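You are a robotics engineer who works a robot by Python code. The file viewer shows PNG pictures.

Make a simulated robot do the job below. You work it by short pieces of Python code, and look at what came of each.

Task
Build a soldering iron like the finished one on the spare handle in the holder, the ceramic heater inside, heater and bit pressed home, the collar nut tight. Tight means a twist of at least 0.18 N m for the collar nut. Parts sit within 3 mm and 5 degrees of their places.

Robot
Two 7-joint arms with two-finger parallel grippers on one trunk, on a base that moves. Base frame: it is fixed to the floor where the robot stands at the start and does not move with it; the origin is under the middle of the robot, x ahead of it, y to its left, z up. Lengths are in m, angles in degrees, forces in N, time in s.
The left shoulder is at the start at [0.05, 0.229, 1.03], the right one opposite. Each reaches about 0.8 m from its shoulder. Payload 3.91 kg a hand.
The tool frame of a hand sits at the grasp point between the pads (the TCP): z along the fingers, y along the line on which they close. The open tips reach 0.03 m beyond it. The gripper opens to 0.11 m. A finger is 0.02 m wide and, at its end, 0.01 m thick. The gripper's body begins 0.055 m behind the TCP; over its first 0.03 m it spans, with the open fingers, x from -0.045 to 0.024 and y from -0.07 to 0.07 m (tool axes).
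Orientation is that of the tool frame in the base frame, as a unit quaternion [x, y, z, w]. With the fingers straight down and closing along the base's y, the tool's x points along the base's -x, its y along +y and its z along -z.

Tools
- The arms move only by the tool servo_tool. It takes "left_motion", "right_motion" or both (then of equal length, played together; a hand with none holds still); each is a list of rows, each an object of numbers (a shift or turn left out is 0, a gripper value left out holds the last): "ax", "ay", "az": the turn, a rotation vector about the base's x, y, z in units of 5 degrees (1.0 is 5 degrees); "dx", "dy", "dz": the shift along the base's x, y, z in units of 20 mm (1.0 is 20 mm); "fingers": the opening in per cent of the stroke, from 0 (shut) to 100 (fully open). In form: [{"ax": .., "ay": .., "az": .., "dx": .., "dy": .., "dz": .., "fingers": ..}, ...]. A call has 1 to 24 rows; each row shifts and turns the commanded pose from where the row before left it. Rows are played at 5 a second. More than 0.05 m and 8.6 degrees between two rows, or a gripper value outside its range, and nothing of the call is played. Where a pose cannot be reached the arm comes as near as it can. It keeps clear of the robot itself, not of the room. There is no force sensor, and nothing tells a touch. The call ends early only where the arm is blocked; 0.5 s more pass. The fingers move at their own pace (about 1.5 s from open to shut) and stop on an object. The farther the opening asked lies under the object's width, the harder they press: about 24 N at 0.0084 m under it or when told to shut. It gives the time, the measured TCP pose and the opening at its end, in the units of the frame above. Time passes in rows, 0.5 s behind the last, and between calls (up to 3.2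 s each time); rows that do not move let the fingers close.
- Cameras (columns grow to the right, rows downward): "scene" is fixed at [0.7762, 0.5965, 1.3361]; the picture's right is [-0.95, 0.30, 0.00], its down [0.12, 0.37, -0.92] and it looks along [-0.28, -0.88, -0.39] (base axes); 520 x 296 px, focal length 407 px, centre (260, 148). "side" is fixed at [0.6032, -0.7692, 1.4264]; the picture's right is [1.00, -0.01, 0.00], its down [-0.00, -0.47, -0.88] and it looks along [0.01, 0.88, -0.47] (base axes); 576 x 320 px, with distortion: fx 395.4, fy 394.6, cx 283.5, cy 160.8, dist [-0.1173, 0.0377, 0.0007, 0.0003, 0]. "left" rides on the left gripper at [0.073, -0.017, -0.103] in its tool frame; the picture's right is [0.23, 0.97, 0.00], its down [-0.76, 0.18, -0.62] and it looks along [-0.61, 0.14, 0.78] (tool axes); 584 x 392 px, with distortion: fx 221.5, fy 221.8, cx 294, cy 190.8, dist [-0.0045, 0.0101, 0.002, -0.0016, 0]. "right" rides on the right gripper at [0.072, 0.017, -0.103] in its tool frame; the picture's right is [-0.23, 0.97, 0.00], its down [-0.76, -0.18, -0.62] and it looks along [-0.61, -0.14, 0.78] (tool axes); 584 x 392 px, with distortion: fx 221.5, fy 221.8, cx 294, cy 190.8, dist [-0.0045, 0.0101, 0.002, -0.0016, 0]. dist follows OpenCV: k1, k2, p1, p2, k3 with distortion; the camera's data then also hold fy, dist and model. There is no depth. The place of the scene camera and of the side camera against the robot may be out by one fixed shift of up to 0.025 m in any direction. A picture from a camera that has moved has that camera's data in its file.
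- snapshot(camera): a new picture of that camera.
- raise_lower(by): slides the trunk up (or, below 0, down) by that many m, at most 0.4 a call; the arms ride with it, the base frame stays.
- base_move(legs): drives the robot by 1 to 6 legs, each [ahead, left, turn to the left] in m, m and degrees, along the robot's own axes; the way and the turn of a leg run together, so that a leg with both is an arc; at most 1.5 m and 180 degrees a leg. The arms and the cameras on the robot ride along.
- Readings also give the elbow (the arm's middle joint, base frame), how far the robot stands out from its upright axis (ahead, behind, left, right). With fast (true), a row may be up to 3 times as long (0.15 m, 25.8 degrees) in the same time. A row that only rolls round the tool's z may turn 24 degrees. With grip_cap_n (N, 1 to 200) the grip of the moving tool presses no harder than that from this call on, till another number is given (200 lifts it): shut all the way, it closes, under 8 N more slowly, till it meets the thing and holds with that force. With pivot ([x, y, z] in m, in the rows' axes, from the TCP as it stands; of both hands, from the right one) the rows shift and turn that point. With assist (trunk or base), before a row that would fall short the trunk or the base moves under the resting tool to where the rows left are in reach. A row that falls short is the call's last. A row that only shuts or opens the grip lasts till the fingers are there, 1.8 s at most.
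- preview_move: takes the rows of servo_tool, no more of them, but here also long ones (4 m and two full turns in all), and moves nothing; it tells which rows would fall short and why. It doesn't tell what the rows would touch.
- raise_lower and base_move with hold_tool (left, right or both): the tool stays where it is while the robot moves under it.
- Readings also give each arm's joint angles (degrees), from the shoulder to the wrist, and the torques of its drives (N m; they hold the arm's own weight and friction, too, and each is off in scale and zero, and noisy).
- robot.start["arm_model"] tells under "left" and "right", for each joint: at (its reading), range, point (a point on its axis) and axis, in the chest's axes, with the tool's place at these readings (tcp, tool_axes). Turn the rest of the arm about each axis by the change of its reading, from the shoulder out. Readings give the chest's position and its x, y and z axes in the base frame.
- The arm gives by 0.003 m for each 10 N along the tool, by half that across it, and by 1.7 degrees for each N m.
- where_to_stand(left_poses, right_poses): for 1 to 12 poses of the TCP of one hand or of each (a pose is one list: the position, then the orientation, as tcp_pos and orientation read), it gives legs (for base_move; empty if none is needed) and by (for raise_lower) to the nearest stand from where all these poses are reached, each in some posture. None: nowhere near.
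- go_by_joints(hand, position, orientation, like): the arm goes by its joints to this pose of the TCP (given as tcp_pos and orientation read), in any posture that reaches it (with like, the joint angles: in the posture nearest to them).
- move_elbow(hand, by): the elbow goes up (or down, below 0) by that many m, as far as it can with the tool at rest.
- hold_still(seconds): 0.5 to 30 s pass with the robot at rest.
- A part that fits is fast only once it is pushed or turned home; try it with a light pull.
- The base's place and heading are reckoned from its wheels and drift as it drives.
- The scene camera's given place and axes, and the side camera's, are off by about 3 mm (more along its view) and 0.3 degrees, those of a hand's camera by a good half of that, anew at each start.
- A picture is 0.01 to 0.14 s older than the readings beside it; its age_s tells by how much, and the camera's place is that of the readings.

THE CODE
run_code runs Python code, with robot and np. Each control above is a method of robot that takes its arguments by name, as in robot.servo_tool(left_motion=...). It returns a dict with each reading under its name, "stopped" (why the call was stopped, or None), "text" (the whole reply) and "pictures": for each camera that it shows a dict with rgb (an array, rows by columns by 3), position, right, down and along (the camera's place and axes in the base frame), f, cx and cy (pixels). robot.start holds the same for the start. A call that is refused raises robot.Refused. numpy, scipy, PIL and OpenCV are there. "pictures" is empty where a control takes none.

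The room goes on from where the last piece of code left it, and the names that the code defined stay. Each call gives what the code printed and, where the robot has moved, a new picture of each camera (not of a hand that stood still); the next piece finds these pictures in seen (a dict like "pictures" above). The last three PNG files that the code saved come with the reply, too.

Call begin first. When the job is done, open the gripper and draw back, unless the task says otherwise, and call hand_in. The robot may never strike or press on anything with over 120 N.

Request:
begin()

```text
The code runs in /workdir/runs/start0.
time_s: 0.0
left_tcp_pos: [0.4026, 0.1085, 1.2109]
left_orientation: [0.0, 1.0, 0.0, -0.001]
left_gripper_width: 0.1097
left_joint angles: [141.4, 20.5, -98.6, 69.2, -46.6, 115.2, -124.9]
left_joint torques: [10.65, 0.05, 4.15, -3.18, 0.12, -0.03, -0.03]
left_elbow: [0.2362, 0.3187, 1.2593]
right_tcp_pos: [0.398, -0.293, 1.1778]
right_orientation: [-0.001, 1.0, 0.001, 0.0]
right_gripper_width: 0.1103
right_joint angles: [-17.0, 142.5, 41.6, 81.1, -41.1, 106.5, -153.7]
right_joint torques: [8.22, 4.7, 3.49, -3.63, 0.01, 0.09, 0.02]
right_elbow: [0.138, -0.4093, 1.2706]
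trunk travel left (down, up): [-0.25, 0.253]
robot x, y, heading: [-0.0017, -0.0026, 0.2]
stands out: [0.449, 0.295, 0.386, 0.481]
chest position: [-0.0002, 0.0005, 1.0303]
chest axes: [[1.0, 0.0, 0.0], [0.0, 1.0, 0.0], [0.0, 0.0, 1.0]]
at 0 s; pictures: scene, right, left, side
```

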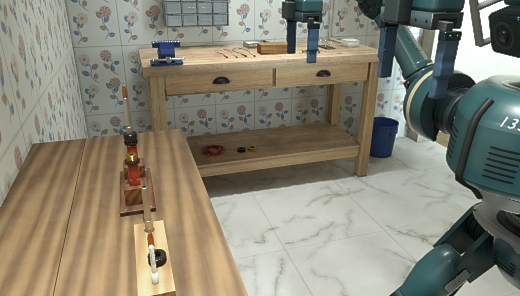

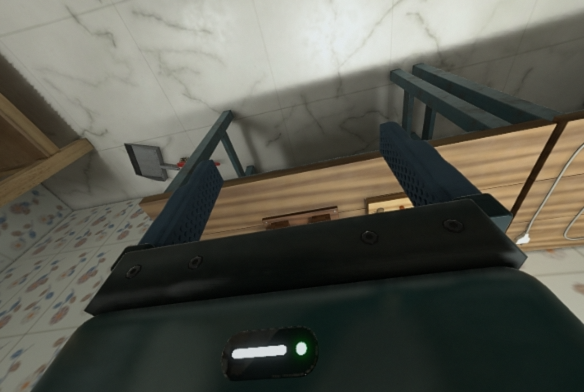

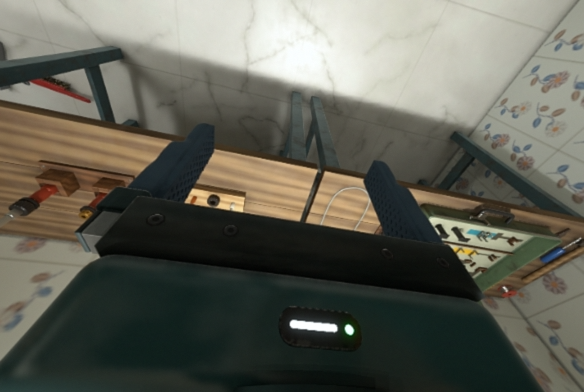

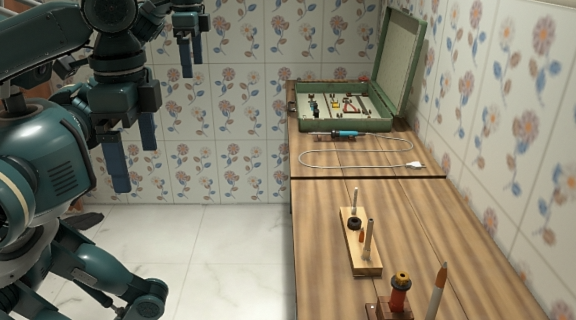

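```python
from PIL import Image
import cv2, json
print(robot.start.keys())
for k,p in robot.start['pictures'].items():
    print(k,{a:(b if a!='rgb' else b.shape) for a,b in p.items()})
print(robot.start['arm_model'])
def up(img,box,s,name):
    x0,y0,x1,y1=box
    c=img[y0:y1,x0:x1]
    c=cv2.resize(c,None,fx=s,fy=s,interpolation=cv2.INTER_CUBIC)
    Image.fromarray(c).save(name)
P=robot.start['pictures']
up(P['scene']['rgb'],(80,70,220,296),5,'a.png')
up(P['side']['rgb'],(320,170,480,320),7,'b.png')
```

```text
dict_keys(['stopped', 'text', 'time_s', 'left_tcp_pos', 'left_orientation', 'left_gripper_width', 'left_joint angles', 'left_joint torques', 'left_elbow', 'right_tcp_pos', 'right_orientation', 'right_gripper_width', 'right_joint angles', 'right_joint torques', 'right_elbow', 'trunk travel left (down, up)', 'robot x, y, heading', 'stands out', 'chest position', 'chest axes', 'pictures', 'arm_model'])
scene {'position': array([0.7762, 0.5965, 1.3361]), 'right': array([-0.9535,  0.3015,  0.    ]), 'down': array([ 0.1176,  0.3719, -0.9208]), 'along': array([-0.2776, -0.878 , -0.39  ]), 'f': 406.6, 'cx': 260.0, 'cy': 148.0, 'age_s': 0.039, 'rgb': (296, 520, 3)}
right {'position': array([ 0.3262, -0.2763,  1.2807]), 'right': array([ 0.2273,  0.9738, -0.    ]), 'down': array([ 0.7616, -0.1777,  0.6233]), 'along': array([ 0.6069, -0.1418, -0.782 ]), 'f': 221.5, 'cx': 294.0, 'cy': 190.8, 'fy': 221.8, 'dist': array([-0.0045,  0.0101,  0.002 , -0.0016,  0.    ]), 'model': 'radial', 'age_s': 0.032, 'rgb': (392, 584, 3)}
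left {'position': array([0.3296, 0.0924, 1.314 ]), 'right': array([-2.268e-01,  9.740e-01, -2.000e-04]), 'down': array([0.7626, 0.1777, 0.6219]), 'along': array([ 0.6058,  0.1408, -0.7831]), 'f': 221.5, 'cx': 294.0, 'cy': 190.8, 'fy': 221.8, 'dist': array([-0.0045,  0.0101,  0.002 , -0.0016,  0.    ]), 'model': 'radial', 'age_s': 0.028, 'rgb': (392, 584, 3)}
side {'position': array([ 0.6032, -0.7692,  1.4264]), 'right': array([ 1.   , -0.006,  0.   ]), 'down': array([-0.0028, -0.4697, -0.8828]), 'along': array([ 0.0053,  0.8828, -0.4697]), 'f': 395.4, 'cx': 283.5, 'cy': 160.8, 'fy': 394.6, 'dist': array([-0.1173,  0.0377,  0.0007,  0.0003,  0.    ]), 'model': 'radial', 'age_s': 0.032, 'rgb': (320, 576, 3)}
{'left': {'at': [141.38, 20.45, -98.57, 69.17, -46.64, 115.16, -124.88], 'range': [[-66.0, 170.0], [-23.0, 147.0], [-147.0, 147.0], [2.0, 144.0], [-164.0, 164.0], [-115.0, 115.0], [-172.0, 172.0]], 'point': [[0.05, 0.1646, 0.0], [0.05, 0.229, 0.0], [0.1044, 0.2615, 0.0681], [0.2379, 0.3188, 0.2305], [0.2963, 0.2607, 0.2838], [0.402, 0.1094, 0.3706], [0.402, 0.1094, 0.3156]], 'axis': [[0.0, -1.0, 0.0], [-0.7813, 0.0, 0.6242], [-0.5848, -0.3494, -0.732], [0.7401, 0.1396, -0.6579], [-0.5183, 0.7417, -0.4257], [0.8197, 0.5728, -0.0001], [-0.0003, 0.0005, 1.0]], 'slides': [False, False, False, False, False, False, False], 'tcp': [0.4021, 0.1093, 0.1806], 'tool_axes': [[-1.0, -0.0011, -0.0003], [-0.0011, 1.0, -0.0005], [0.0003, -0.0005, -1.0]]}, 'right': {'at': [-17.03, 142.49, 41.6, 81.05, -41.05, 106.46, -153.65], 'range': [[-66.0, 170.0], [-23.0, 147.0], [-147.0, 147.0], [2.0, 144.0], [-164.0, 164.0], [-115.0, 115.0], [-172.0, 172.0]], 'point': [[0.05, -0.1646, 0.0], [0.05, -0.229, 0.0], [0.0716, -0.2856, 0.0705], [0.1387, -0.4072, 0.2385], [0.2232, -0.38, 0.2802], [0.3985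, -0.2932, 0.338], [0.3985, -0.2932, 0.283]], 'axis': [[0.0, -1.0, 0.0], [-0.9562, 0.0, 0.2928], [0.2323, -0.6088, 0.7585], [-0.5014, 0.5933, 0.6298], [0.8594, 0.4255, 0.2834], [-0.4437, 0.8962, -0.0001], [0.0001, -0.0001, -1.0]], 'slides': [False, False, False, False, False, False, False], 'tcp': [0.3985, -0.2932, 0.148], 'tool_axes': [[-1.0, 0.0001, -0.0001], [0.0001, 1.0, -0.0001], [0.0001, -0.0001, -1.0]]}}
at 0 s; pictures: a.png, b.png
```

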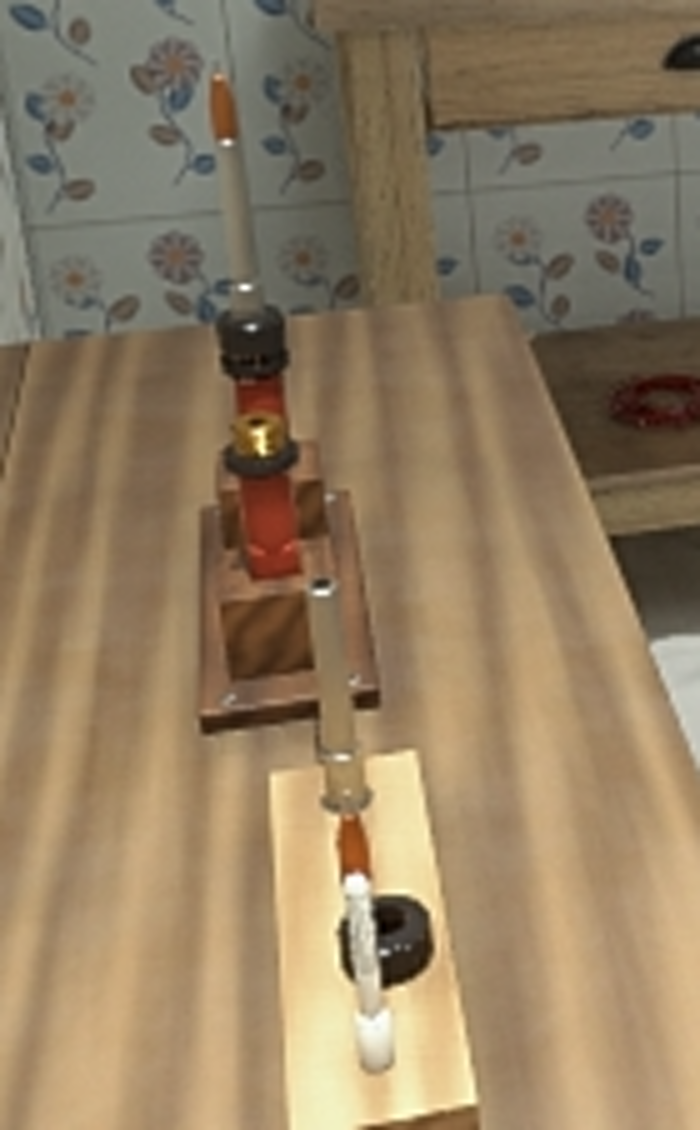

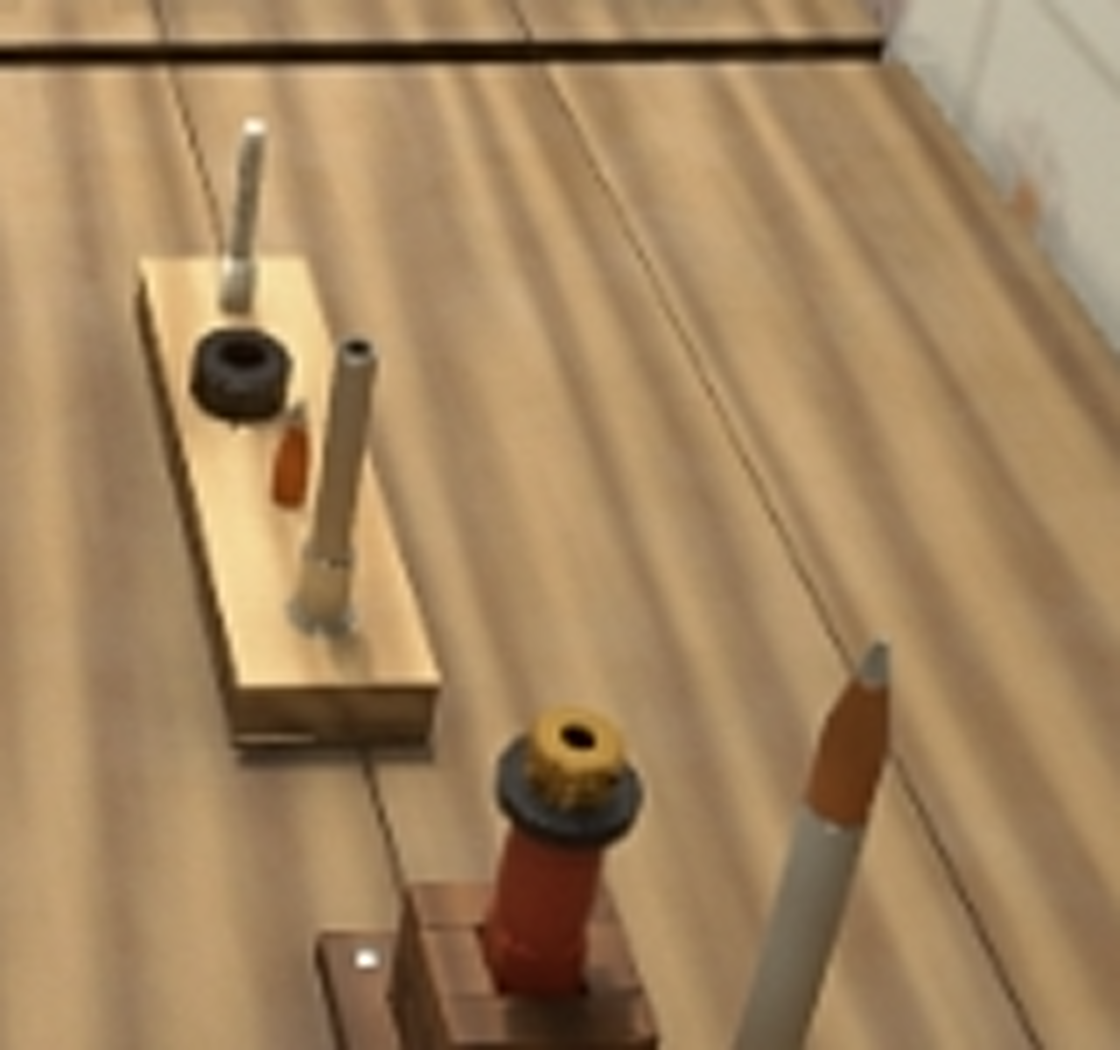

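```python
from scipy.spatial.transform import Rotation as Rot
def Kd(p):
    K=np.array([[p['f'],0,p['cx']],[0,p.get('fy',p['f']),p['cy']],[0,0,1.]])
    d=np.array(p.get('dist',np.zeros(5)),float)
    return K,d
def Rcam(p):
    R=np.array([p['right'],p['down'],p['along']],float)
    u,s,vt=np.linalg.svd(R); return u@vt
def ray(p,uv):
    K,d=Kd(p)
    n=cv2.undistortPoints(np.array([[uv]],float),K,d)[0,0]
    v=Rcam(p).T@np.array([n[0],n[1],1.]); return np.array(p['position'],float),v/np.linalg.norm(v)
def proj(p,X):
    K,d=Kd(p); X=np.atleast_2d(np.array(X,float))
    c=(X-np.array(p['position']))@Rcam(p).T
    uv,_=cv2.projectPoints(c,np.zeros(3),np.zeros(3),K,d)
    return uv[:,0,:].squeeze()
def tri(obs):
    A=np.zeros((3,3));b=np.zeros(3);rs=[]
    for p,uv in obs:
        o,v=ray(p,uv);M=np.eye(3)-np.outer(v,v);A+=M;b+=M@o;rs.append((o,M))
    X=np.linalg.solve(A,b)
    return X,[round(float(np.linalg.norm(M@(X-o))),4) for o,M in rs]
def onz(p,uv,z):
    o,v=ray(p,uv);return o+v*(z-o[2])/v[2]
np.set_printoptions(precision=4,suppress=True)
sc=lambda x,y:(80+(x+.5)/5-.5,70+(y+.5)/5-.5)
sd=lambda x,y:(320+(x+.5)/7-.5,170+(y+.5)/7-.5)
for n,a,b in [('heater top',(357,878),(254,126)),('heater base',(376,1060),(235,303)),('nut top',(386,912),(241,350)),('bit tip',(349,812),(298,402)),('sleeve top',(321,585),(357,348)),('sleeve base',(346,797),(324,615)),('handle top',(257,420),(577,737)),('fin tip',(217,68),(882,643)),('board corner',(271,772),(440,685)),('board corner2',(415,750),(235,686))]:
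    print(n,*tri([(P['scene'],sc(*a)),(P['side'],sd(*b))]))
```

```text
heater top [0.7797 0.0221 0.9331] [0.0006, 0.0006]
heater base [0.7803 0.0229 0.8593] [0.0012, 0.0012]
nut top [ 0.7715 -0.0313  0.879 ] [0.0007, 0.0007]
bit tip [ 0.7804 -0.0778  0.893 ] [0.0004, 0.0004]
sleeve top [ 0.7803 -0.1379  0.9584] [0.0007, 0.0007]
sleeve base [ 0.781  -0.1393  0.8599] [0.0006, 0.0006]
handle top [ 0.8002 -0.2984  0.9638] [0.0005, 0.0005]
fin tip [ 0.801  -0.4159  1.0993] [0.0006, 0.0006]
board corner [ 0.8099 -0.1691  0.8588] [0.0005, 0.0005]
board corner2 [ 0.7503 -0.168   0.8587] [0.0013, 0.0013]
at 0 s; pictures: none, as the robot has not moved
```

```python
for uv in [(297,318),(291,182)]: print('edge side',onz(P['side'],uv,0.84))
for uv in [(181,129),(243,294)]: print('edge scene',onz(P['scene'],uv,0.84))
AM=robot.start['arm_model']
def fk(h,q,full=False):
    m=AM[h];R=np.eye(3);t=np.zeros(3);pts=[];axs=[]
    for i in range(7):
        a=np.array(m['axis'][i]);a=a/np.linalg.norm(a);p=np.array(m['point'][i])
        pts.append(R@p+t);axs.append(R@a)
        Ri=Rot.from_rotvec(a*np.radians(q[i]-m['at'][i])).as_matrix()
        t=t+R@(p-Ri@p);R=R@Ri
    pos=R@np.array(m['tcp'])+t;Rt=R@np.array(m['tool_axes']).T
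    return (pos,Rt,pts,axs) if full else (pos,Rt)
def Rtool(yaw,pitch,camup=True):
    p=np.radians(pitch)
    z=np.array([np.cos(p),0,-np.sin(p)]);y=np.array([0,-1.,0]) if camup else np.array([0,1.,0])
    R=np.array([np.cross(y,z),y,z]).T
    return Rot.from_euler('z',yaw,degrees=True).as_matrix()@R
def quat(R): return Rot.from_matrix(R).as_quat().tolist()
for h in ['left','right']:
    p,R,pts,axs=fk(h,np.zeros(7),True);print(h,p,R,np.array(pts),np.array(axs),sep='\n')
poses=[[0.78,0.02,0.93]+quat(Rtool(0,90)),[0.8,-0.298,1.15]+quat(Rtool(0,90)),[0.8,-0.298,0.97]+quat(Rtool(0,30)),[0.8,-0.298,0.97]+quat(Rtool(-90,30))]
print(robot.where_to_stand(left_poses=poses))
```

```text
edge side [ 0.6307 -0.2788  0.84  ]
edge side [0.6305 0.2031 0.84  ]
edge scene [ 0.6363 -0.7673  0.84  ]
edge scene [0.6416 0.0754 0.84  ]
left
[ 0.0501  0.229  -0.8   ]
[[-1.     -0.0001  0.    ]
 [-0.0001  1.     -0.    ]
 [-0.     -0.     -1.    ]]
[[ 0.05    0.1646  0.    ]
 [ 0.05    0.229   0.    ]
 [ 0.05    0.229  -0.093 ]
 [ 0.07    0.229  -0.31  ]
 [ 0.0499  0.229  -0.4061]
 [ 0.05    0.229  -0.61  ]
 [ 0.05    0.229  -0.665 ]]
[[ 0.     -1.      0.    ]
 [ 1.      0.     -0.    ]
 [ 0.     -0.      1.    ]
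 [ 0.     -1.     -0.    ]
 [ 0.     -0.      1.    ]
 [ 0.0002 -1.     -0.    ]
 [-0.      0.      1.    ]]
right
[ 0.0501 -0.2291 -0.8   ]
[[-1.     -0.0003  0.0001]
 [-0.0003  1.     -0.0001]
 [-0.0001 -0.0001 -1.    ]]
[[ 0.05   -0.1646  0.    ]
 [ 0.05   -0.229   0.    ]
 [ 0.05   -0.229  -0.093 ]
 [ 0.0701 -0.229  -0.31  ]
 [ 0.0501 -0.2291 -0.406 ]
 [ 0.0501 -0.2291 -0.61  ]
 [ 0.0501 -0.2291 -0.665 ]]
[[ 0.     -1.      0.    ]
 [-1.      0.     -0.0001]
 [ 0.0001 -0.0001 -1.    ]
 [ 0.0002 -1.      0.0001]
 [ 0.0001 -0.0001 -1.    ]
 [ 0.0002 -1.      0.0001]
 [ 0.0001 -0.0001 -1.    ]]
{'stopped': None, 'text': 'legs: [[0.375, -0.3, 0.0]]\nby: 0.1', 'legs': [[0.375, -0.3, 0.0]], 'by': 0.1, 'pictures': {}}
at 0 s; pictures: scene, side
```

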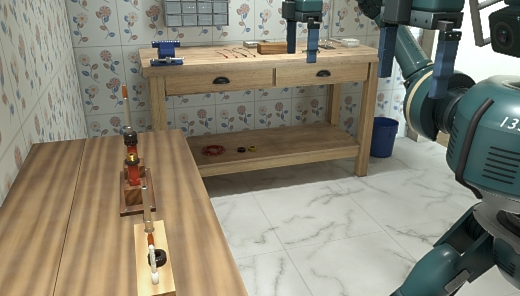

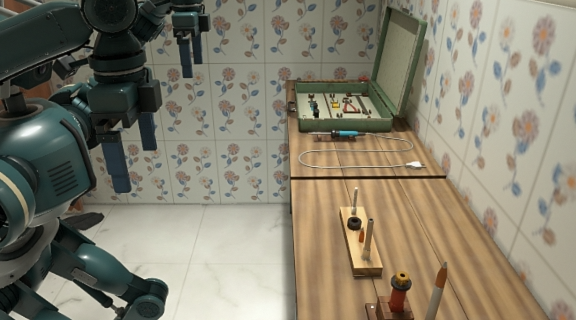

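```python
r=robot.raise_lower(by=0.15);print(r['text'])
r=robot.base_move(legs=[[0.3,-0.22,0]]);print(r['text'])
```

```text
time_s: 2.4
left_tcp_pos: [0.4023, 0.1098, 1.3609]
left_orientation: [0.0, 1.0, 0.0, -0.001]
left_gripper_width: 0.1097
left_joint angles: [141.3, 20.5, -98.5, 69.1, -46.7, 115.2, -124.9]
left_joint torques: [11.03, -0.24, 4.26, -3.04, 0.1, 0.05, -0.04]
left_elbow: [0.2393, 0.3201, 1.4089]
right_tcp_pos: [0.3983, -0.2921, 1.3268]
right_orientation: [-0.001, 1.0, 0.001, 0.0]
right_gripper_width: 0.1103
right_joint angles: [-17.0, 142.5, 41.5, 81.0, -41.0, 106.5, -153.7]
right_joint torques: [8.67, 5.35, 3.69, -3.82, 0.09, 0.19, 0.0]
right_elbow: [0.1383, -0.4061, 1.4174]
trunk travel left (down, up): [-0.4, 0.103]
robot x, y, heading: [-0.0017, -0.0026, 0.2]
stands out: [0.45, 0.295, 0.386, 0.481]
chest position: [0.0, 0.0001, 1.1803]
chest axes: [[1.0, 0.0, -0.0002], [0.0, 1.0, 0.0], [0.0002, 0.0, 1.0]]
time_s: 5.1
left_tcp_pos: [0.7038, -0.117, 1.3617]
left_orientation: [0.002, 1.0, 0.0, 0.001]
left_gripper_width: 0.1097
left_joint angles: [141.4, 20.3, -98.5, 68.8, -46.7, 115.4, -125.0]
left_joint torques: [10.62, 0.27, 4.1, -2.72, 0.05, -0.17, 0.0]
left_elbow: [0.544, 0.0933, 1.4134]
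right_tcp_pos: [0.6979, -0.5179, 1.3277]
right_orientation: [0.002, 1.0, 0.0, 0.0]
right_gripper_width: 0.1103
right_joint angles: [-17.0, 142.6, 41.6, 80.9, -41.0, 106.6, -153.8]
right_joint torques: [8.43, 4.87, 3.28, -3.3, -0.09, 0.04, 0.05]
right_elbow: [0.4388, -0.6327, 1.4198]
trunk travel left (down, up): [-0.399, 0.104]
robot x, y, heading: [0.3016, -0.2256, -0.3]
stands out: [0.449, 0.295, 0.386, 0.48]
chest position: [0.3002, -0.2239, 1.1793]
chest axes: [[1.0, -0.0041, 0.0009], [0.0041, 1.0, -0.0006], [-0.0009, 0.0006, 1.0]]
at 5 s; pictures: scene, right, left, side
```

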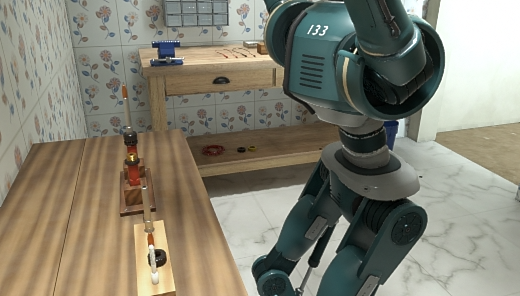

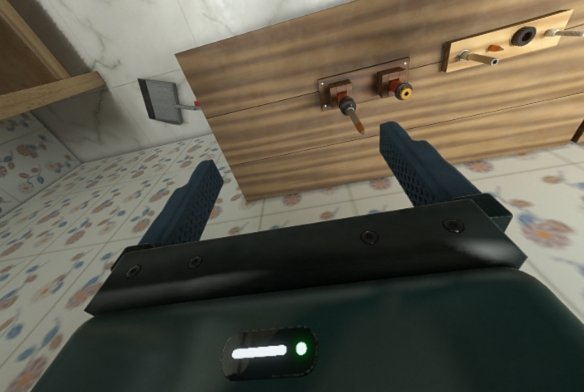

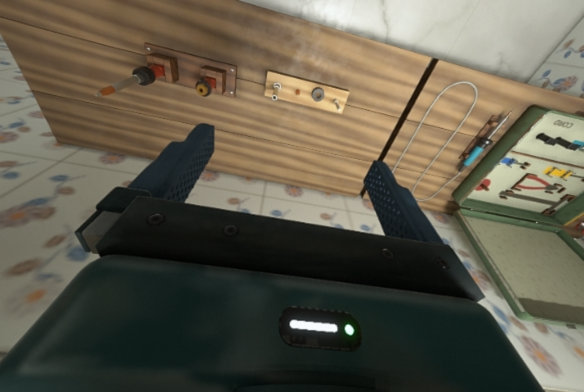

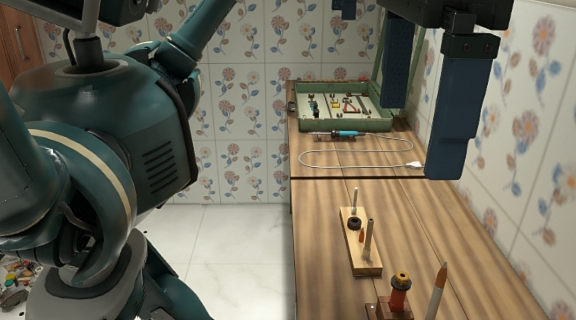

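```python
from scipy.optimize import least_squares
S={'r':r}
def upd(r):
    if 'left_tcp_pos' in r: S['r']=r
    return r
def cur(h):
    r=S['r'];return np.array(r[h+'_tcp_pos']),Rot.from_quat(r[h+'_orientation']).as_matrix()
def chest():
    r=S['r'];return np.array(r['chest position']),np.array(r['chest axes']).T
def ik(h,pos,R,q0,dz=0,w=0.0):
    c,Rc=chest();c=c+[0,0,dz]
    pt=Rc.T@(np.array(pos)-c);Rt=Rc.T@R
    rg=np.array(AM[h]['range'])
    def f(q):
        p,Rq=fk(h,q)
        return np.r_[(p-pt)*1000,Rot.from_matrix(Rq@Rt.T).as_rotvec()*200,w*(q-rg.mean(1))/(rg[:,1]-rg[:,0])*2]
    s=least_squares(f,np.clip(q0,rg[:,0]+1.1,rg[:,1]-1.1),bounds=(rg[:,0]+1,rg[:,1]-1),max_nfev=60)
    e=np.linalg.norm(s.fun[:6]);return s.x,e,np.min(np.r_[s.x-rg[:,0],rg[:,1]-s.x])
def iks(h,pos,R,n=8,dz=0,seed=0):
    rg=np.array(AM[h]['range']);g=np.random.default_rng(seed);out=[]
    for i in range(n):
        q,e,m=ik(h,pos,R,g.uniform(rg[:,0],rg[:,1]),dz,w=0.5)
        if e<1 and not any(np.abs(q-o[0]).max()<8 for o in out):
            c,Rc=chest();el=Rc@fk(h,q,True)[2][3]+c+[0,0,dz]
            out.append((q,m,el))
    return sorted(out,key=lambda o:-o[1])
def show(r=None,hs=('left','right')):
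    r=r or S['r']
    for h in hs:
        R=Rot.from_quat(r[h+'_orientation']).as_matrix()
        print(h,np.array(r[h+'_tcp_pos']),'z',R[:,2].round(3),'y',R[:,1].round(3),'w',r[h+'_gripper_width'],'q',r[h+'_joint angles'],'tq',r[h+'_joint torques'])
    print('t',r['time_s'],'chest',r['chest position'],'stopped',r['stopped'])
import time
t=time.time()
for h,pos,R,n in [('right',[0.70,-0.38,1.02],Rtool(35,10),'obs'),('right',[0.68,-0.3,1.02],Rtool(0,10),'obs0'),('left',[0.78,0.02,0.93],Rtool(0,90),'top heater'),('left',[0.8,-0.298,1.15],Rtool(0,90),'top handle'),('left',[0.8,-0.298,1.15],Rtool(-90,90),'top handle -90'),('left',[0.8,-0.298,0.97],Rtool(0,30),'nut0'),('left',[0.8,-0.298,0.97],Rtool(-90,30),'nut-90'),('left',[0.68,-0.05,0.95],Rtool(0,20),'obs parts')]:
    print(n)
    for o in iks(h,pos,R,6): print('  ',o[0].round(0),round(o[1]),o[2])
print(time.time()-t)
```

```text
obs
   [ -13.   18.    2.  142. -133.   50.  -19.] 2 [ 0.3034 -0.5509  0.8882]
   [ -12.   40.   -8.  142. -145.   35.    6.] 2 [ 0.3204 -0.6512  0.9419]
   [-65. 117.  26. 142. 134.  48. 126.] 1 [ 0.4892 -0.7266  1.2257]
obs0
   [ -18.   -6.  -40.  140.  -51.  -53. -156.] 4 [ 0.2708 -0.4091  0.8821]
top heater
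   [ 110.   43. -130.   97.  -77.   63.   47.] 17 [0.5799 0.2028 1.25  ]
   [-60. 146.  33.  97. -64.  52.  42.] 1 [0.5876 0.1682 1.2972]
top handle
   [ 118.   -8. -106.   52.  -57.   93.   57.] 15 [ 0.6235 -0.0559  1.3157]
top handle -90
   [112.  -7. -94.  52. -69.  98. -30.] 16 [ 0.6352 -0.0513  1.2918]
   [103.  -7. -77.  52. -86. 107. -28.] 8 [ 0.6472 -0.0544  1.2523]
nut0
   [ 105.   -8. -125.   98.   41.  -78.  -53.] 15 [ 0.6482 -0.0576  1.2453]
   [  78.    3.  -99.   98. -163.   92.  100.] 1 [ 0.6538 -0.0013  1.1095]
nut-90
   [ 50.  15. -50.  83. -92.  62. -48.] 38 [0.5908 0.07   0.9926]
   [  94.   20. -117.   83.  -10.   27.  -86.] 30 [0.6484 0.0943 1.1897]
obs parts
8.46049165725708
at 5 s; pictures: none, as the robot has not moved
```

```python
def rows_for(dp,rv,n,f=None):
    d=dict(dx=dp[0]/n/0.02,dy=dp[1]/n/0.02,dz=dp[2]/n/0.02,ax=np.degrees(rv[0])/n/5,ay=np.degrees(rv[1])/n/5,az=np.degrees(rv[2])/n/5)
    d={k:float(v) for k,v in d.items()}
    if f is not None:d['fingers']=float(f)
    return [dict(d) for _ in range(n)]
PIC={}
def servo(h,rows,**kw):
    r=None
    for i in range(0,len(rows),24):
        r=upd(robot.servo_tool(**{h+'_motion':rows[i:i+24]},**kw))
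        PIC.update(r['pictures'])
        if r['stopped']: print('STOPPED',r['stopped']);break
    return r
def rel(h,dp=(0,0,0),rv=(0,0,0),step=0.025,astep=6,f=None,**kw):
    dp=np.array(dp,float);rv=np.radians(np.array(rv,float))
    n=max(1,int(np.ceil(max(np.linalg.norm(dp)/step,np.degrees(np.linalg.norm(rv))/astep))))
    return servo(h,rows_for(dp,rv,n,f),**kw)
def goto(h,pos=None,R=None,step=0.025,astep=6,f=None,**kw):
    p0,R0=cur(h)
    dp=np.zeros(3) if pos is None else np.array(pos)-p0
    rv=np.zeros(3) if R is None else np.degrees(Rot.from_matrix(R@R0.T).as_rotvec())
    return rel(h,dp,rv,step,astep,f,**kw)
def grip(h,f,**kw): return servo(h,[dict(fingers=float(f))],**kw)
def snap(c):
    p=robot.snapshot(camera=c)['pictures'][c];PIC[c]=p;return p
def crop(p,X,half=50,s=6,name='a.png',marks=(),hv=None):
    uv=proj(p,X) if len(X)==3 else X
    hv=hv or half
    H,W=p['rgb'].shape[:2]
    x0=int(max(0,min(W-2*half,round(uv[0])-half)));y0=int(max(0,min(H-2*hv,round(uv[1])-hv)))
    c=cv2.resize(p['rgb'][y0:y0+2*hv,x0:x0+2*half],None,fx=s,fy=s,interpolation=cv2.INTER_CUBIC).copy()
    for m in marks:
        m=np.atleast_2d(proj(p,m))
        for u in m:
            cv2.circle(c,(int(round((u[0]-x0+.5)*s-.5)),int(round((u[1]-y0+.5)*s-.5))),1,(0,255,0),-1)
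    if name: Image.fromarray(c).save(name);print(name,'origin',x0,y0,'scale',s)
    return c,(lambda x,y,x0=x0,y0=y0,s=s:(x0+(x+.5)/s-.5,y0+(y+.5)/s-.5))
rel('left',rv=(0,0,180),astep=8);show(hs=['left'])
goto('left',[0.78,-0.25,1.16],Rtool(0,90));show(hs=['left'])
A1=snap('left');crop(A1,[0.8,-0.298,0.96],130,4,hv=90);
```

```text
left [ 0.7047 -0.1155  1.3622] z [ 0.    -0.002 -1.   ] y [ 0.002 -1.     0.002] w 0.1097 q [155.0, 15.3, -123.7, 68.6, -30.3, 106.5, 43.1] tq [9.89, 0.89, 3.24, -4.15, 0.08, -0.05, -0.06]
t 10.2 chest [0.3026, -0.2256, 1.1795] stopped None
left [ 0.7782 -0.2523  1.1575] z [-0.002  0.002 -1.   ] y [-0.002 -1.    -0.002] w 0.1097 q [133.5, -2.2, -125.9, 69.1, -35.4, 80.2, 51.6] tq [13.06, 3.81, 3.38, -4.65, -0.04, -0.02, -0.06]
t 12.9 chest [0.3026, -0.2256, 1.1796] stopped None
a.png origin 204 0 scale 4
at 13 s; pictures: scene, left, side, a.png
```

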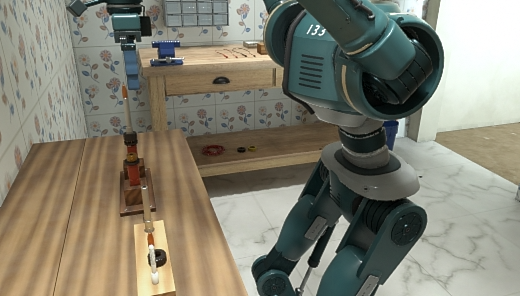

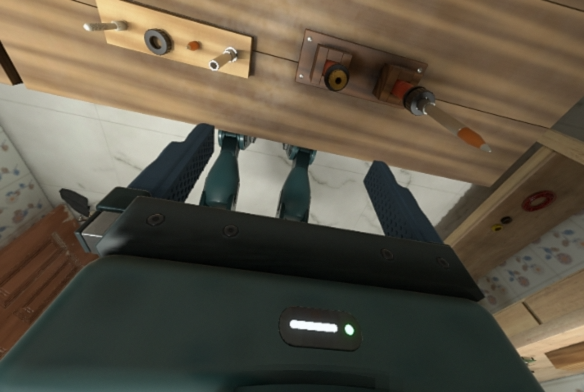

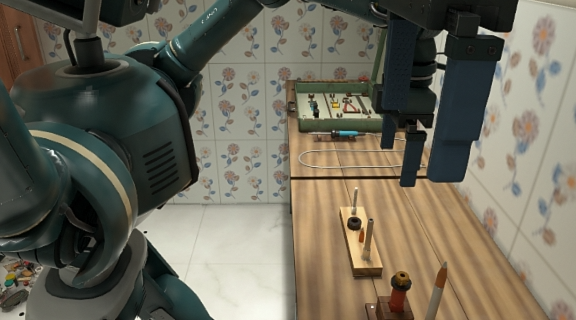

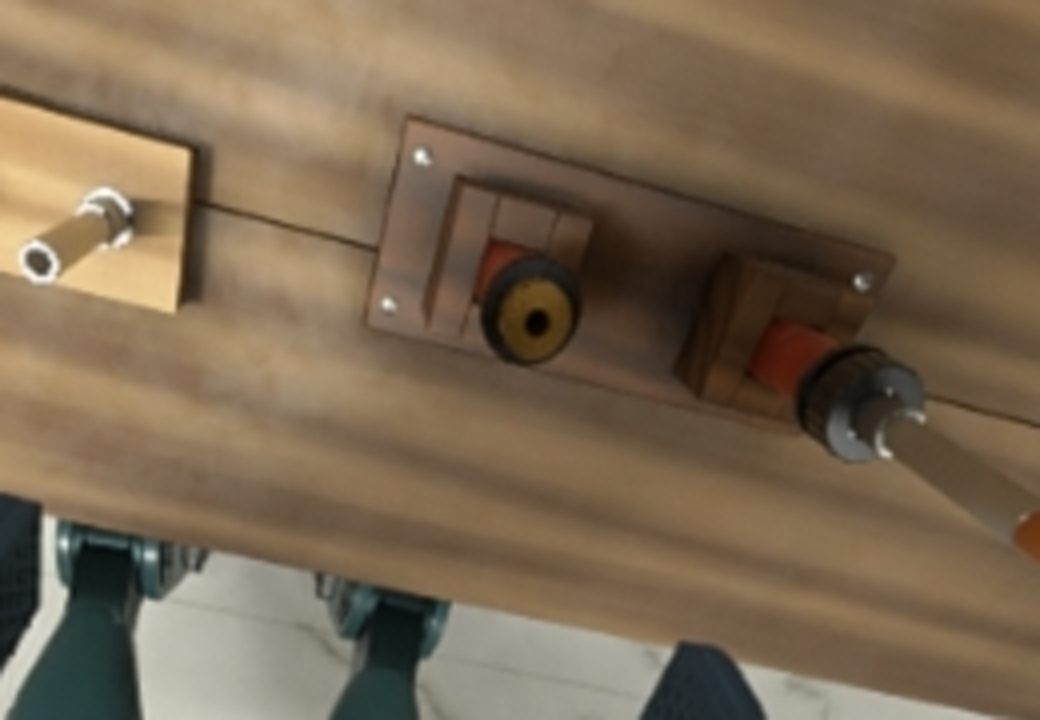

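```python
for i in range(3):
    servo('left',[dict(dx=0)]);print(cur('left')[0],Rot.from_matrix(cur('left')[1]@Rtool(0,90).T).as_rotvec(degrees=True),S['r']['chest position'],PIC['left']['position'])
V={}
goto('left',[0.80,-0.27,1.16],Rtool(0,90))
goto('left',[0.80,-0.285,1.03],Rtool(0,90));show(hs=['left'])
V['h1']=snap('left');crop(V['h1'],[0.8,-0.298,0.96],50,8,'a.png');
goto('left',[0.76,-0.285,1.03],Rtool(0,90));show(hs=['left'])
V['h2']=snap('left');crop(V['h2'],[0.8,-0.298,0.96],50,8,'b.png');
```

```text
[ 0.7792 -0.2518  1.1592] [0.     0.1146 0.    ] [0.3027, -0.2256, 1.1796] [ 0.8514 -0.2352  1.2617]
[ 0.779  -0.2517  1.1592] [ 0.      0.1146 -0.1146] [0.3027, -0.2256, 1.1796] [ 0.8514 -0.2352  1.2617]
[ 0.779  -0.2517  1.1593] [0.     0.1146 0.    ] [0.3026, -0.2256, 1.1796] [ 0.8514 -0.2352  1.2617]
left [ 0.801  -0.2842  1.0322] z [-0.002 -0.    -1.   ] y [ 0. -1.  0.] w 0.1097 q [116.4, -6.9, -124.7, 65.2, -48.0, 71.4, 56.7] tq [14.85, 3.14, 3.94, -3.1, 0.06, -0.15, 0.0]
t 16.3 chest [0.3026, -0.2255, 1.1794] stopped None
a.png origin 260 84 scale 8
left [ 0.7602 -0.2837  1.029 ] z [ 0.014  0.002 -1.   ] y [ 0.    -1.    -0.002] w 0.1097 q [120.9, -4.9, -124.4, 77.7, -49.0, 66.3, 64.2] tq [13.83, 3.15, 4.7, -3.17, 0.1, 0.04, -0.07]
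t 17.1 chest [0.3028, -0.2256, 1.1794] stopped None
b.png origin 274 37 scale 8
at 17 s; pictures: scene, left, side, a.png, b.png
```

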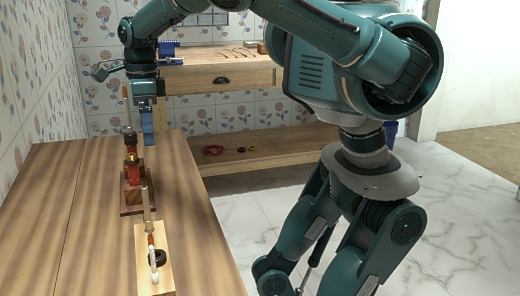

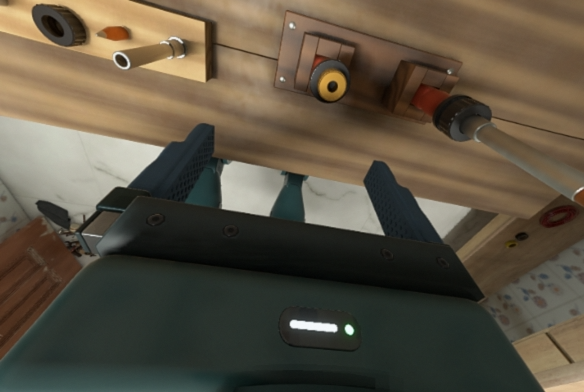

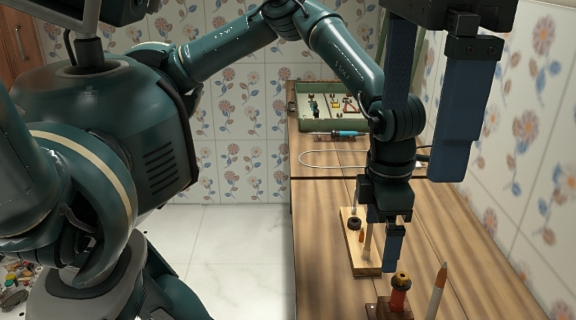

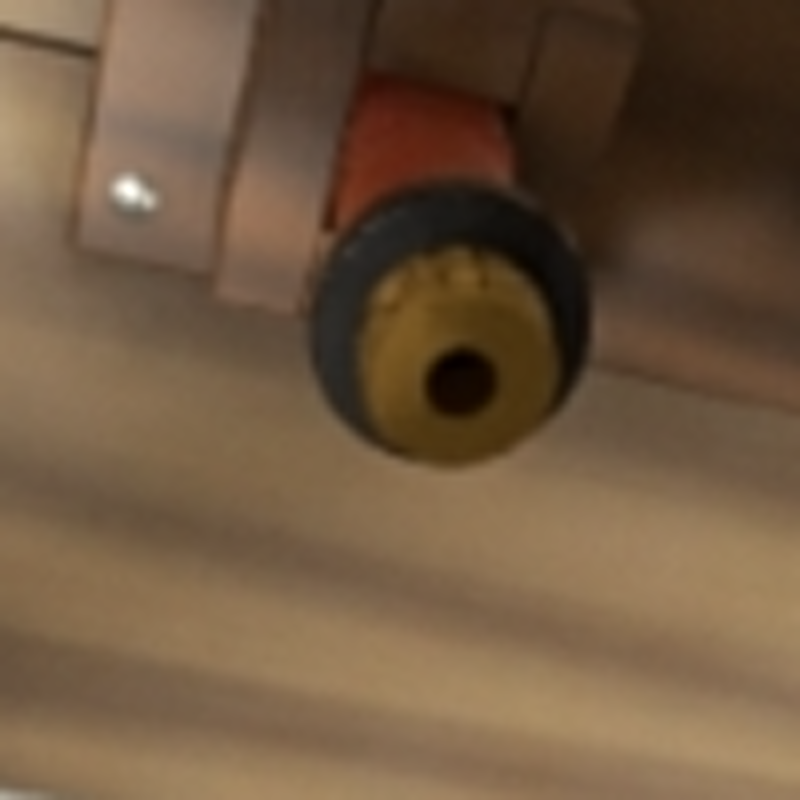

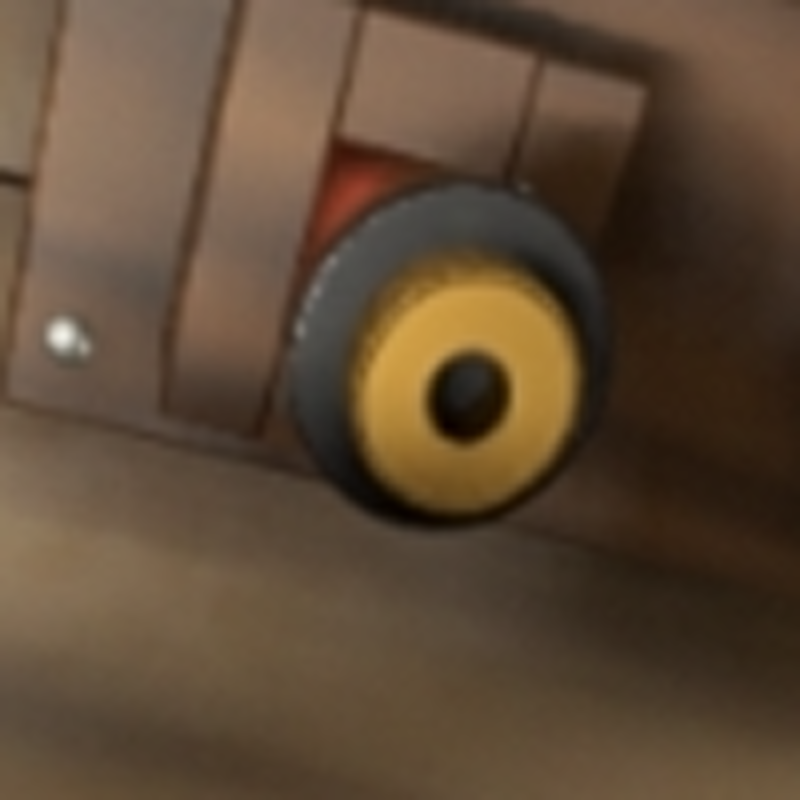

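```python
CMD={}
def sync(h): CMD[h]=cur(h)
def servo(h,rows,settle=2,**kw):
    r=None;rows=list(rows)+[dict(dx=0.)]*settle
    for i in range(0,len(rows),24):
        r=upd(robot.servo_tool(**{h+'_motion':rows[i:i+24]},**kw))
        PIC.update(r['pictures'])
        if r['stopped']:
            print('STOPPED',r['stopped']);sync(h);break
        p,R=CMD[h]
        for w in rows[i:i+24]:
            d=np.array([w.get('dx',0),w.get('dy',0),w.get('dz',0)])*0.02
            Rr=Rot.from_rotvec(np.array([w.get('ax',0),w.get('ay',0),w.get('az',0)])*5,degrees=True).as_matrix()
            p=p+d;R=Rr@R
        CMD[h]=(p,R)
    return r
def goto(h,pos=None,R=None,step=0.025,astep=6,f=None,**kw):
    p0,R0=CMD[h]
    dp=np.zeros(3) if pos is None else np.array(pos)-p0
    rv=np.zeros(3) if R is None else np.degrees(Rot.from_matrix(R@R0.T).as_rotvec())
    return rel(h,dp,rv,step,astep,f,**kw)
def err(h):
    p,R=cur(h);pc,Rc=CMD[h]
    print(h,'pos',p,'meas-cmd mm',((p-pc)*1000).round(1),'deg',Rot.from_matrix(R@Rc.T).as_rotvec(degrees=True).round(2),'w',S['r'][h+'_gripper_width'],'q',S['r'][h+'_joint angles'])
upd(robot.hold_still(seconds=1));sync('left');sync('right')
for n,p in [('h2',[0.76,-0.285,1.03]),('h1',[0.80,-0.285,1.03]),('h3',[0.80,-0.22,1.03]),('p1',[0.78,-0.13,1.02]),('p2',[0.78,-0.05,1.02]),('p3',[0.78,0.03,1.0]),('p4',[0.73,0.0,1.0])]:
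    goto('left',p,Rtool(0,90));err('left');V[n]=snap('left')
crop(V['p1'],[0.78,-0.08,0.9],130,4,'a.png',hv=90);crop(V['p2'],[0.78,-0.06,0.9],130,4,'b.png',hv=90);crop(V['p3'],[0.78,-0.04,0.9],130,4,'c.png',hv=90);
```

```text
left pos [ 0.7604 -0.2862  1.0285] meas-cmd mm [ 0.4 -1.2 -1.5] deg [-0.11  0.11  0.  ] w 0.1097 q [120.4, -4.9, -124.0, 77.0, -48.5, 67.0, 63.6]
left pos [ 0.8012 -0.2854  1.0278] meas-cmd mm [ 1.2 -0.4 -2.2] deg [-0.11  0.23 -0.  ] w 0.1097 q [115.8, -7.0, -124.4, 65.1, -48.6, 71.5, 57.0]
left pos [ 0.8008 -0.2212  1.0312] meas-cmd mm [ 0.8 -1.2  1.2] deg [-0.11  0.11 -0.  ] w 0.1097 q [119.1, 3.6, -126.1, 76.8, -51.0, 68.5, 56.0]
left pos [ 0.7813 -0.1319  1.0194] meas-cmd mm [ 1.3 -1.9 -0.6] deg [-0.11  0.11 -0.  ] w 0.1097 q [121.6, 19.2, -128.2, 92.6, -58.3, 65.5, 56.2]
left pos [ 0.7816 -0.0509  1.0192] meas-cmd mm [ 1.6 -0.9 -0.8] deg [-0.11  0.11 -0.  ] w 0.1097 q [119.4, 34.2, -125.3, 97.4, -67.0, 70.9, 51.9]
left pos [0.7816 0.03   0.9983] meas-cmd mm [ 1.6  0.  -1.7] deg [-0.11  0.11 -0.  ] w 0.1097 q [117.0, 46.2, -125.7, 98.1, -73.1, 72.8, 43.7]
left pos [0.7307 0.0001 1.0006] meas-cmd mm [0.7 0.1 0.6] deg [ 0.  0. -0.] w 0.1097 q [119.9, 48.1, -125.5, 111.3, -75.5, 72.0, 54.9]
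a.png origin 113 9 scale 4
b.png origin 174 23 scale 4
c.png origin 233 45 scale 4
at 26 s; pictures: scene, left, side, a.png, b.png, c.png
```

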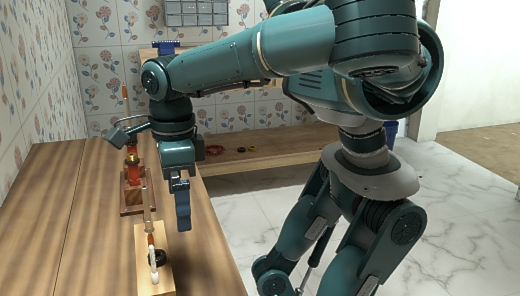

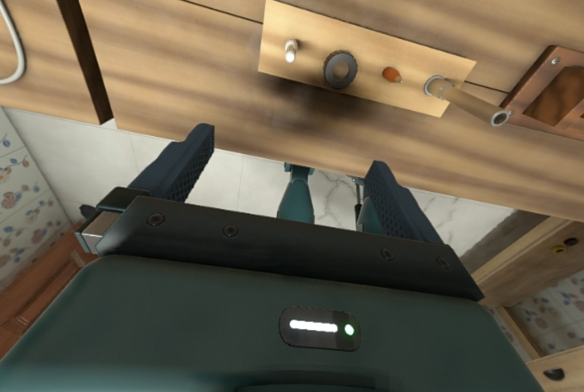

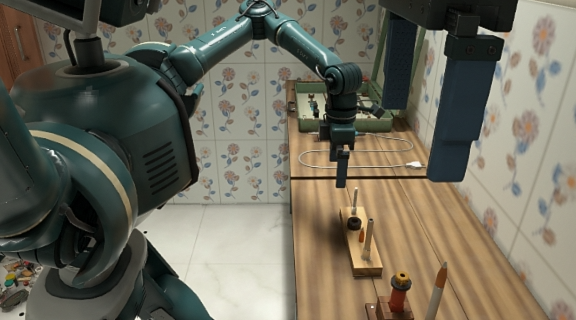

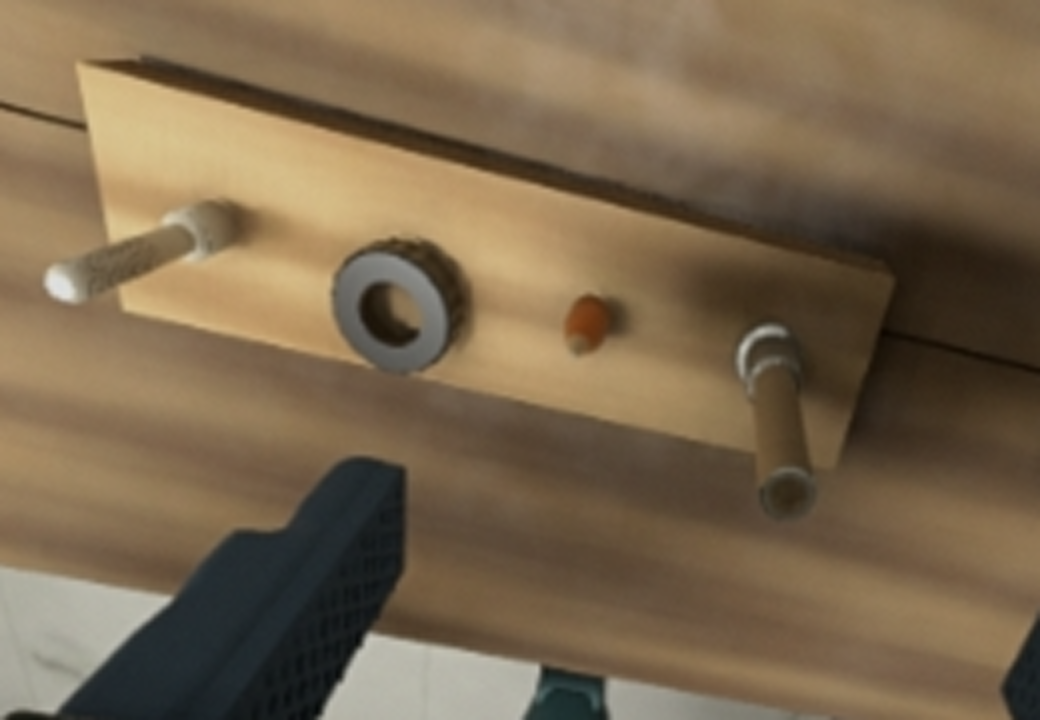

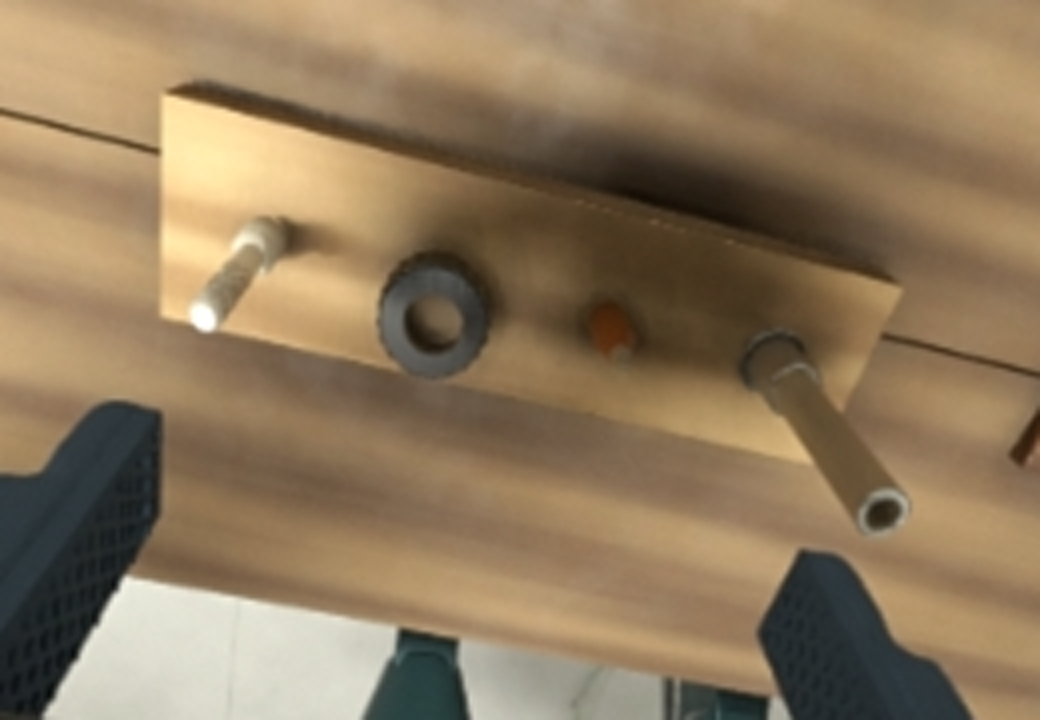

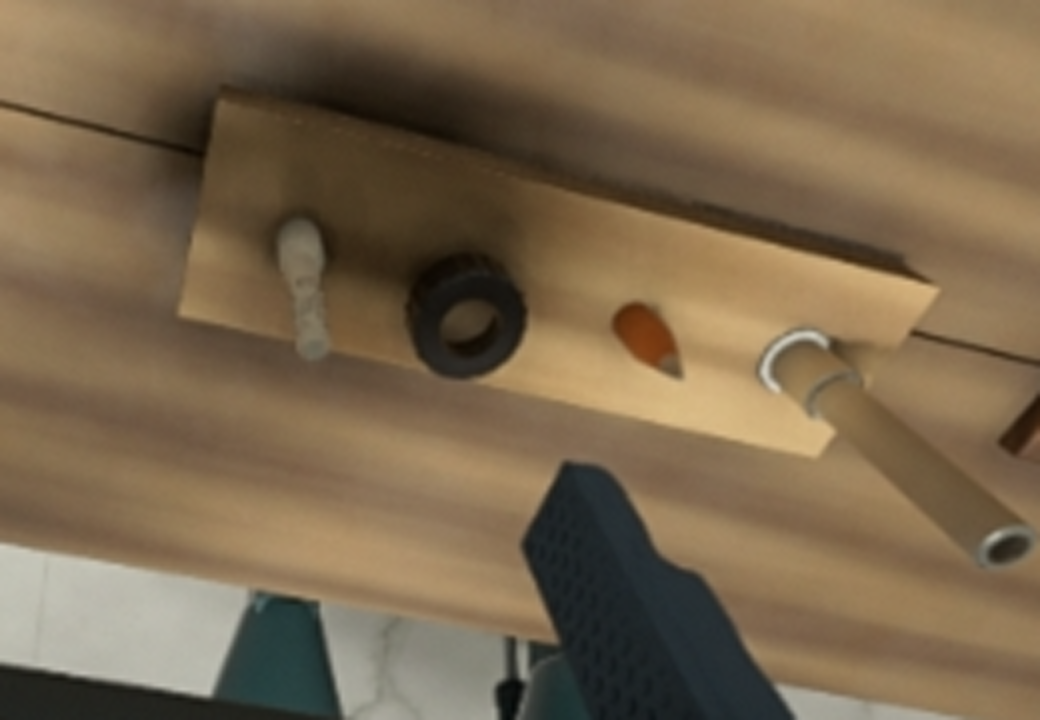

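```python
def cv(x0,y0,s): return lambda x,y:(x0+(x+.5)/s-.5,y0+(y+.5)/s-.5)
a,b,c=cv(113,9,4),cv(174,23,4),cv(233,45,4)
F={}
for n,pa,pb,pc in [('heater top',(64,284),(204,316),(313,346)),('nut top',(391,312),(433,322),(468,326)),('bit tip',(574,354),(627,361),(681,379)),('sleeve top',(788,492),(883,511),(1007,547)),('sleeve base',(769,357),(775,362),(797,363)),('heater base',(214,224),(267,236),(301,238)),('board c1',(77,64),(163,93),(219,96)),('board c2',(895,277),(903,288),(940,289))]:
    X,e=tri([(V['p1'],a(*pa)),(V['p2'],b(*pb)),(V['p3'],c(*pc))]);F[n]=X;print(n,X,e)
for pos,R in [([0.70,-0.36,1.0],Rtool(32,10)),([0.69,-0.24,0.97],Rtool(55,10)),([0.72,-0.48,1.25],Rtool(32,10)),([0.70,-0.50,1.05],Rtool(40,10))]:
    print(pos)
    for o in iks('right',pos,R,8): print('  ',o[0].round(0),round(o[1]),o[2])
```

```text
heater top [0.7791 0.0138 0.9152] [0.0007, 0.001, 0.0005]
nut top [ 0.7719 -0.0377  0.859 ] [0.0004, 0.0008, 0.0004]
bit tip [ 0.7798 -0.0905  0.8824] [0.0005, 0.0012, 0.0008]
sleeve top [ 0.7797 -0.1444  0.9422] [0.0005, 0.0008, 0.0005]
sleeve base [ 0.7806 -0.1437  0.8482] [0.0007, 0.0009, 0.0007]
heater base [0.7804 0.0131 0.8454] [0.0007, 0.0008, 0.0006]
board c1 [0.809  0.043  0.8424] [0.0009, 0.001, 0.001]
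board c2 [ 0.809  -0.1737  0.844 ] [0.0008, 0.0012, 0.0007]
[0.7, -0.36, 1.0]
   [ 26.  67. -61. 141. -26. -37. -99.] 3 [ 0.4175 -0.7318  1.0603]
   [ -13.   31.  -12.  141. -155.   37.    4.] 3 [ 0.3087 -0.6072  0.9131]
   [-65. 140.  17. 141. 137.  71. 137.] 1 [ 0.5768 -0.6485  1.2638]
[0.69, -0.24, 0.97]
   [  47.   51.  -84.  129.  -23.  -24. -102.] 15 [ 0.5057 -0.6818  1.0376]
   [  -3.   19.  -24.  129. -132.   42.  -27.] 15 [ 0.3525 -0.5447  0.8825]
   [   5.   31.  -35.  129. -139.   32.  -10.] 15 [ 0.3885 -0.6031  0.91  ]
[0.72, -0.48, 1.25]
   [  20.   69.   16.  136. -101.   53.   18.] 8 [ 0.4053 -0.7438  1.0856]
   [ 26. 121. -15. 136. -29.  -0. -32.] 8 [ 0.3001 -0.7218  1.3256]
   [ 26. 121. -15. 136. 143.   0. 157.] 8 [ 0.3001 -0.7218  1.3256]
[0.7, -0.5, 1.05]
   [-31.  55.  27. 133. -79.  30. -39.] 11 [ 0.2762 -0.7101  1.0224]
   [-20.  40.  27. 133. -88.  46. -36.] 11 [ 0.2869 -0.659   0.9561]
   [  21.  104.  -52.  133. -110.  -21.    8.] 11 [ 0.3394 -0.7572  1.2394]
at 26 s; pictures: none, as the robot has not moved
```

```python
goto('left',[0.75,0.05,1.08],Rtool(0,90))
r=upd(robot.go_by_joints(hand='right',position=[0.72,-0.48,1.25],orientation=quat(Rtool(32,10)),like=[20,69,16,136,-101,53,18]));show(r)
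upd(robot.hold_still(seconds=0.6));CMD['right']=(np.array([0.72,-0.48,1.25]),Rtool(32,10));err('right')
goto('right',[0.68,-0.44,1.18],Rtool(45,10));err('right')
print(robot.preview_move(right_motion=rows_for(np.array([0.0,0.05,-0.18]),np.zeros(3),8))['text'])
```

```text
left [0.7506 0.0493 1.0794] z [-0.002 -0.002 -1.   ] y [ 0.    -1.     0.002] w 0.1097 q [128.1, 52.5, -123.2, 103.0, -68.6, 84.0, 42.9] tq [11.04, -3.59, 6.13, -1.67, 0.06, -0.04, -0.03]
right [ 0.7202 -0.4797  1.252 ] z [ 0.835  0.522 -0.174] y [ 0.53  -0.848 -0.002] w 0.1103 q [25.2, 121.0, -14.3, 135.8, -43.0, -0.2, -17.5] tq [3.39, 6.36, 4.22, -3.05, 0.07, -0.93, 0.06]
t 30.7 chest [0.3008, -0.2247, 1.1782] stopped None
right pos [ 0.7204 -0.4798  1.252 ] meas-cmd mm [0.4 0.2 2. ] deg [ 0.03  0.14 -0.11] w 0.1103 q [25.2, 121.0, -14.2, 135.7, -43.0, -0.2, -17.5]
right pos [ 0.6791 -0.4389  1.18  ] meas-cmd mm [-0.9  1.1  0. ] deg [ 0.08  0.04 -0.11] w 0.1103 q [46.8, 105.0, -42.6, 143.2, -49.3, 5.7, -30.7]
right hand would fall short: row 2 (row 2: joint 4 at its end (1 is at the shoulder); short by 0.012 m and 0.0 degrees; another posture of the arm reaches the last pose; with assist the robot looks for a place from which the rows are in reach)
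at 33 s; pictures: scene, right, left, side
```

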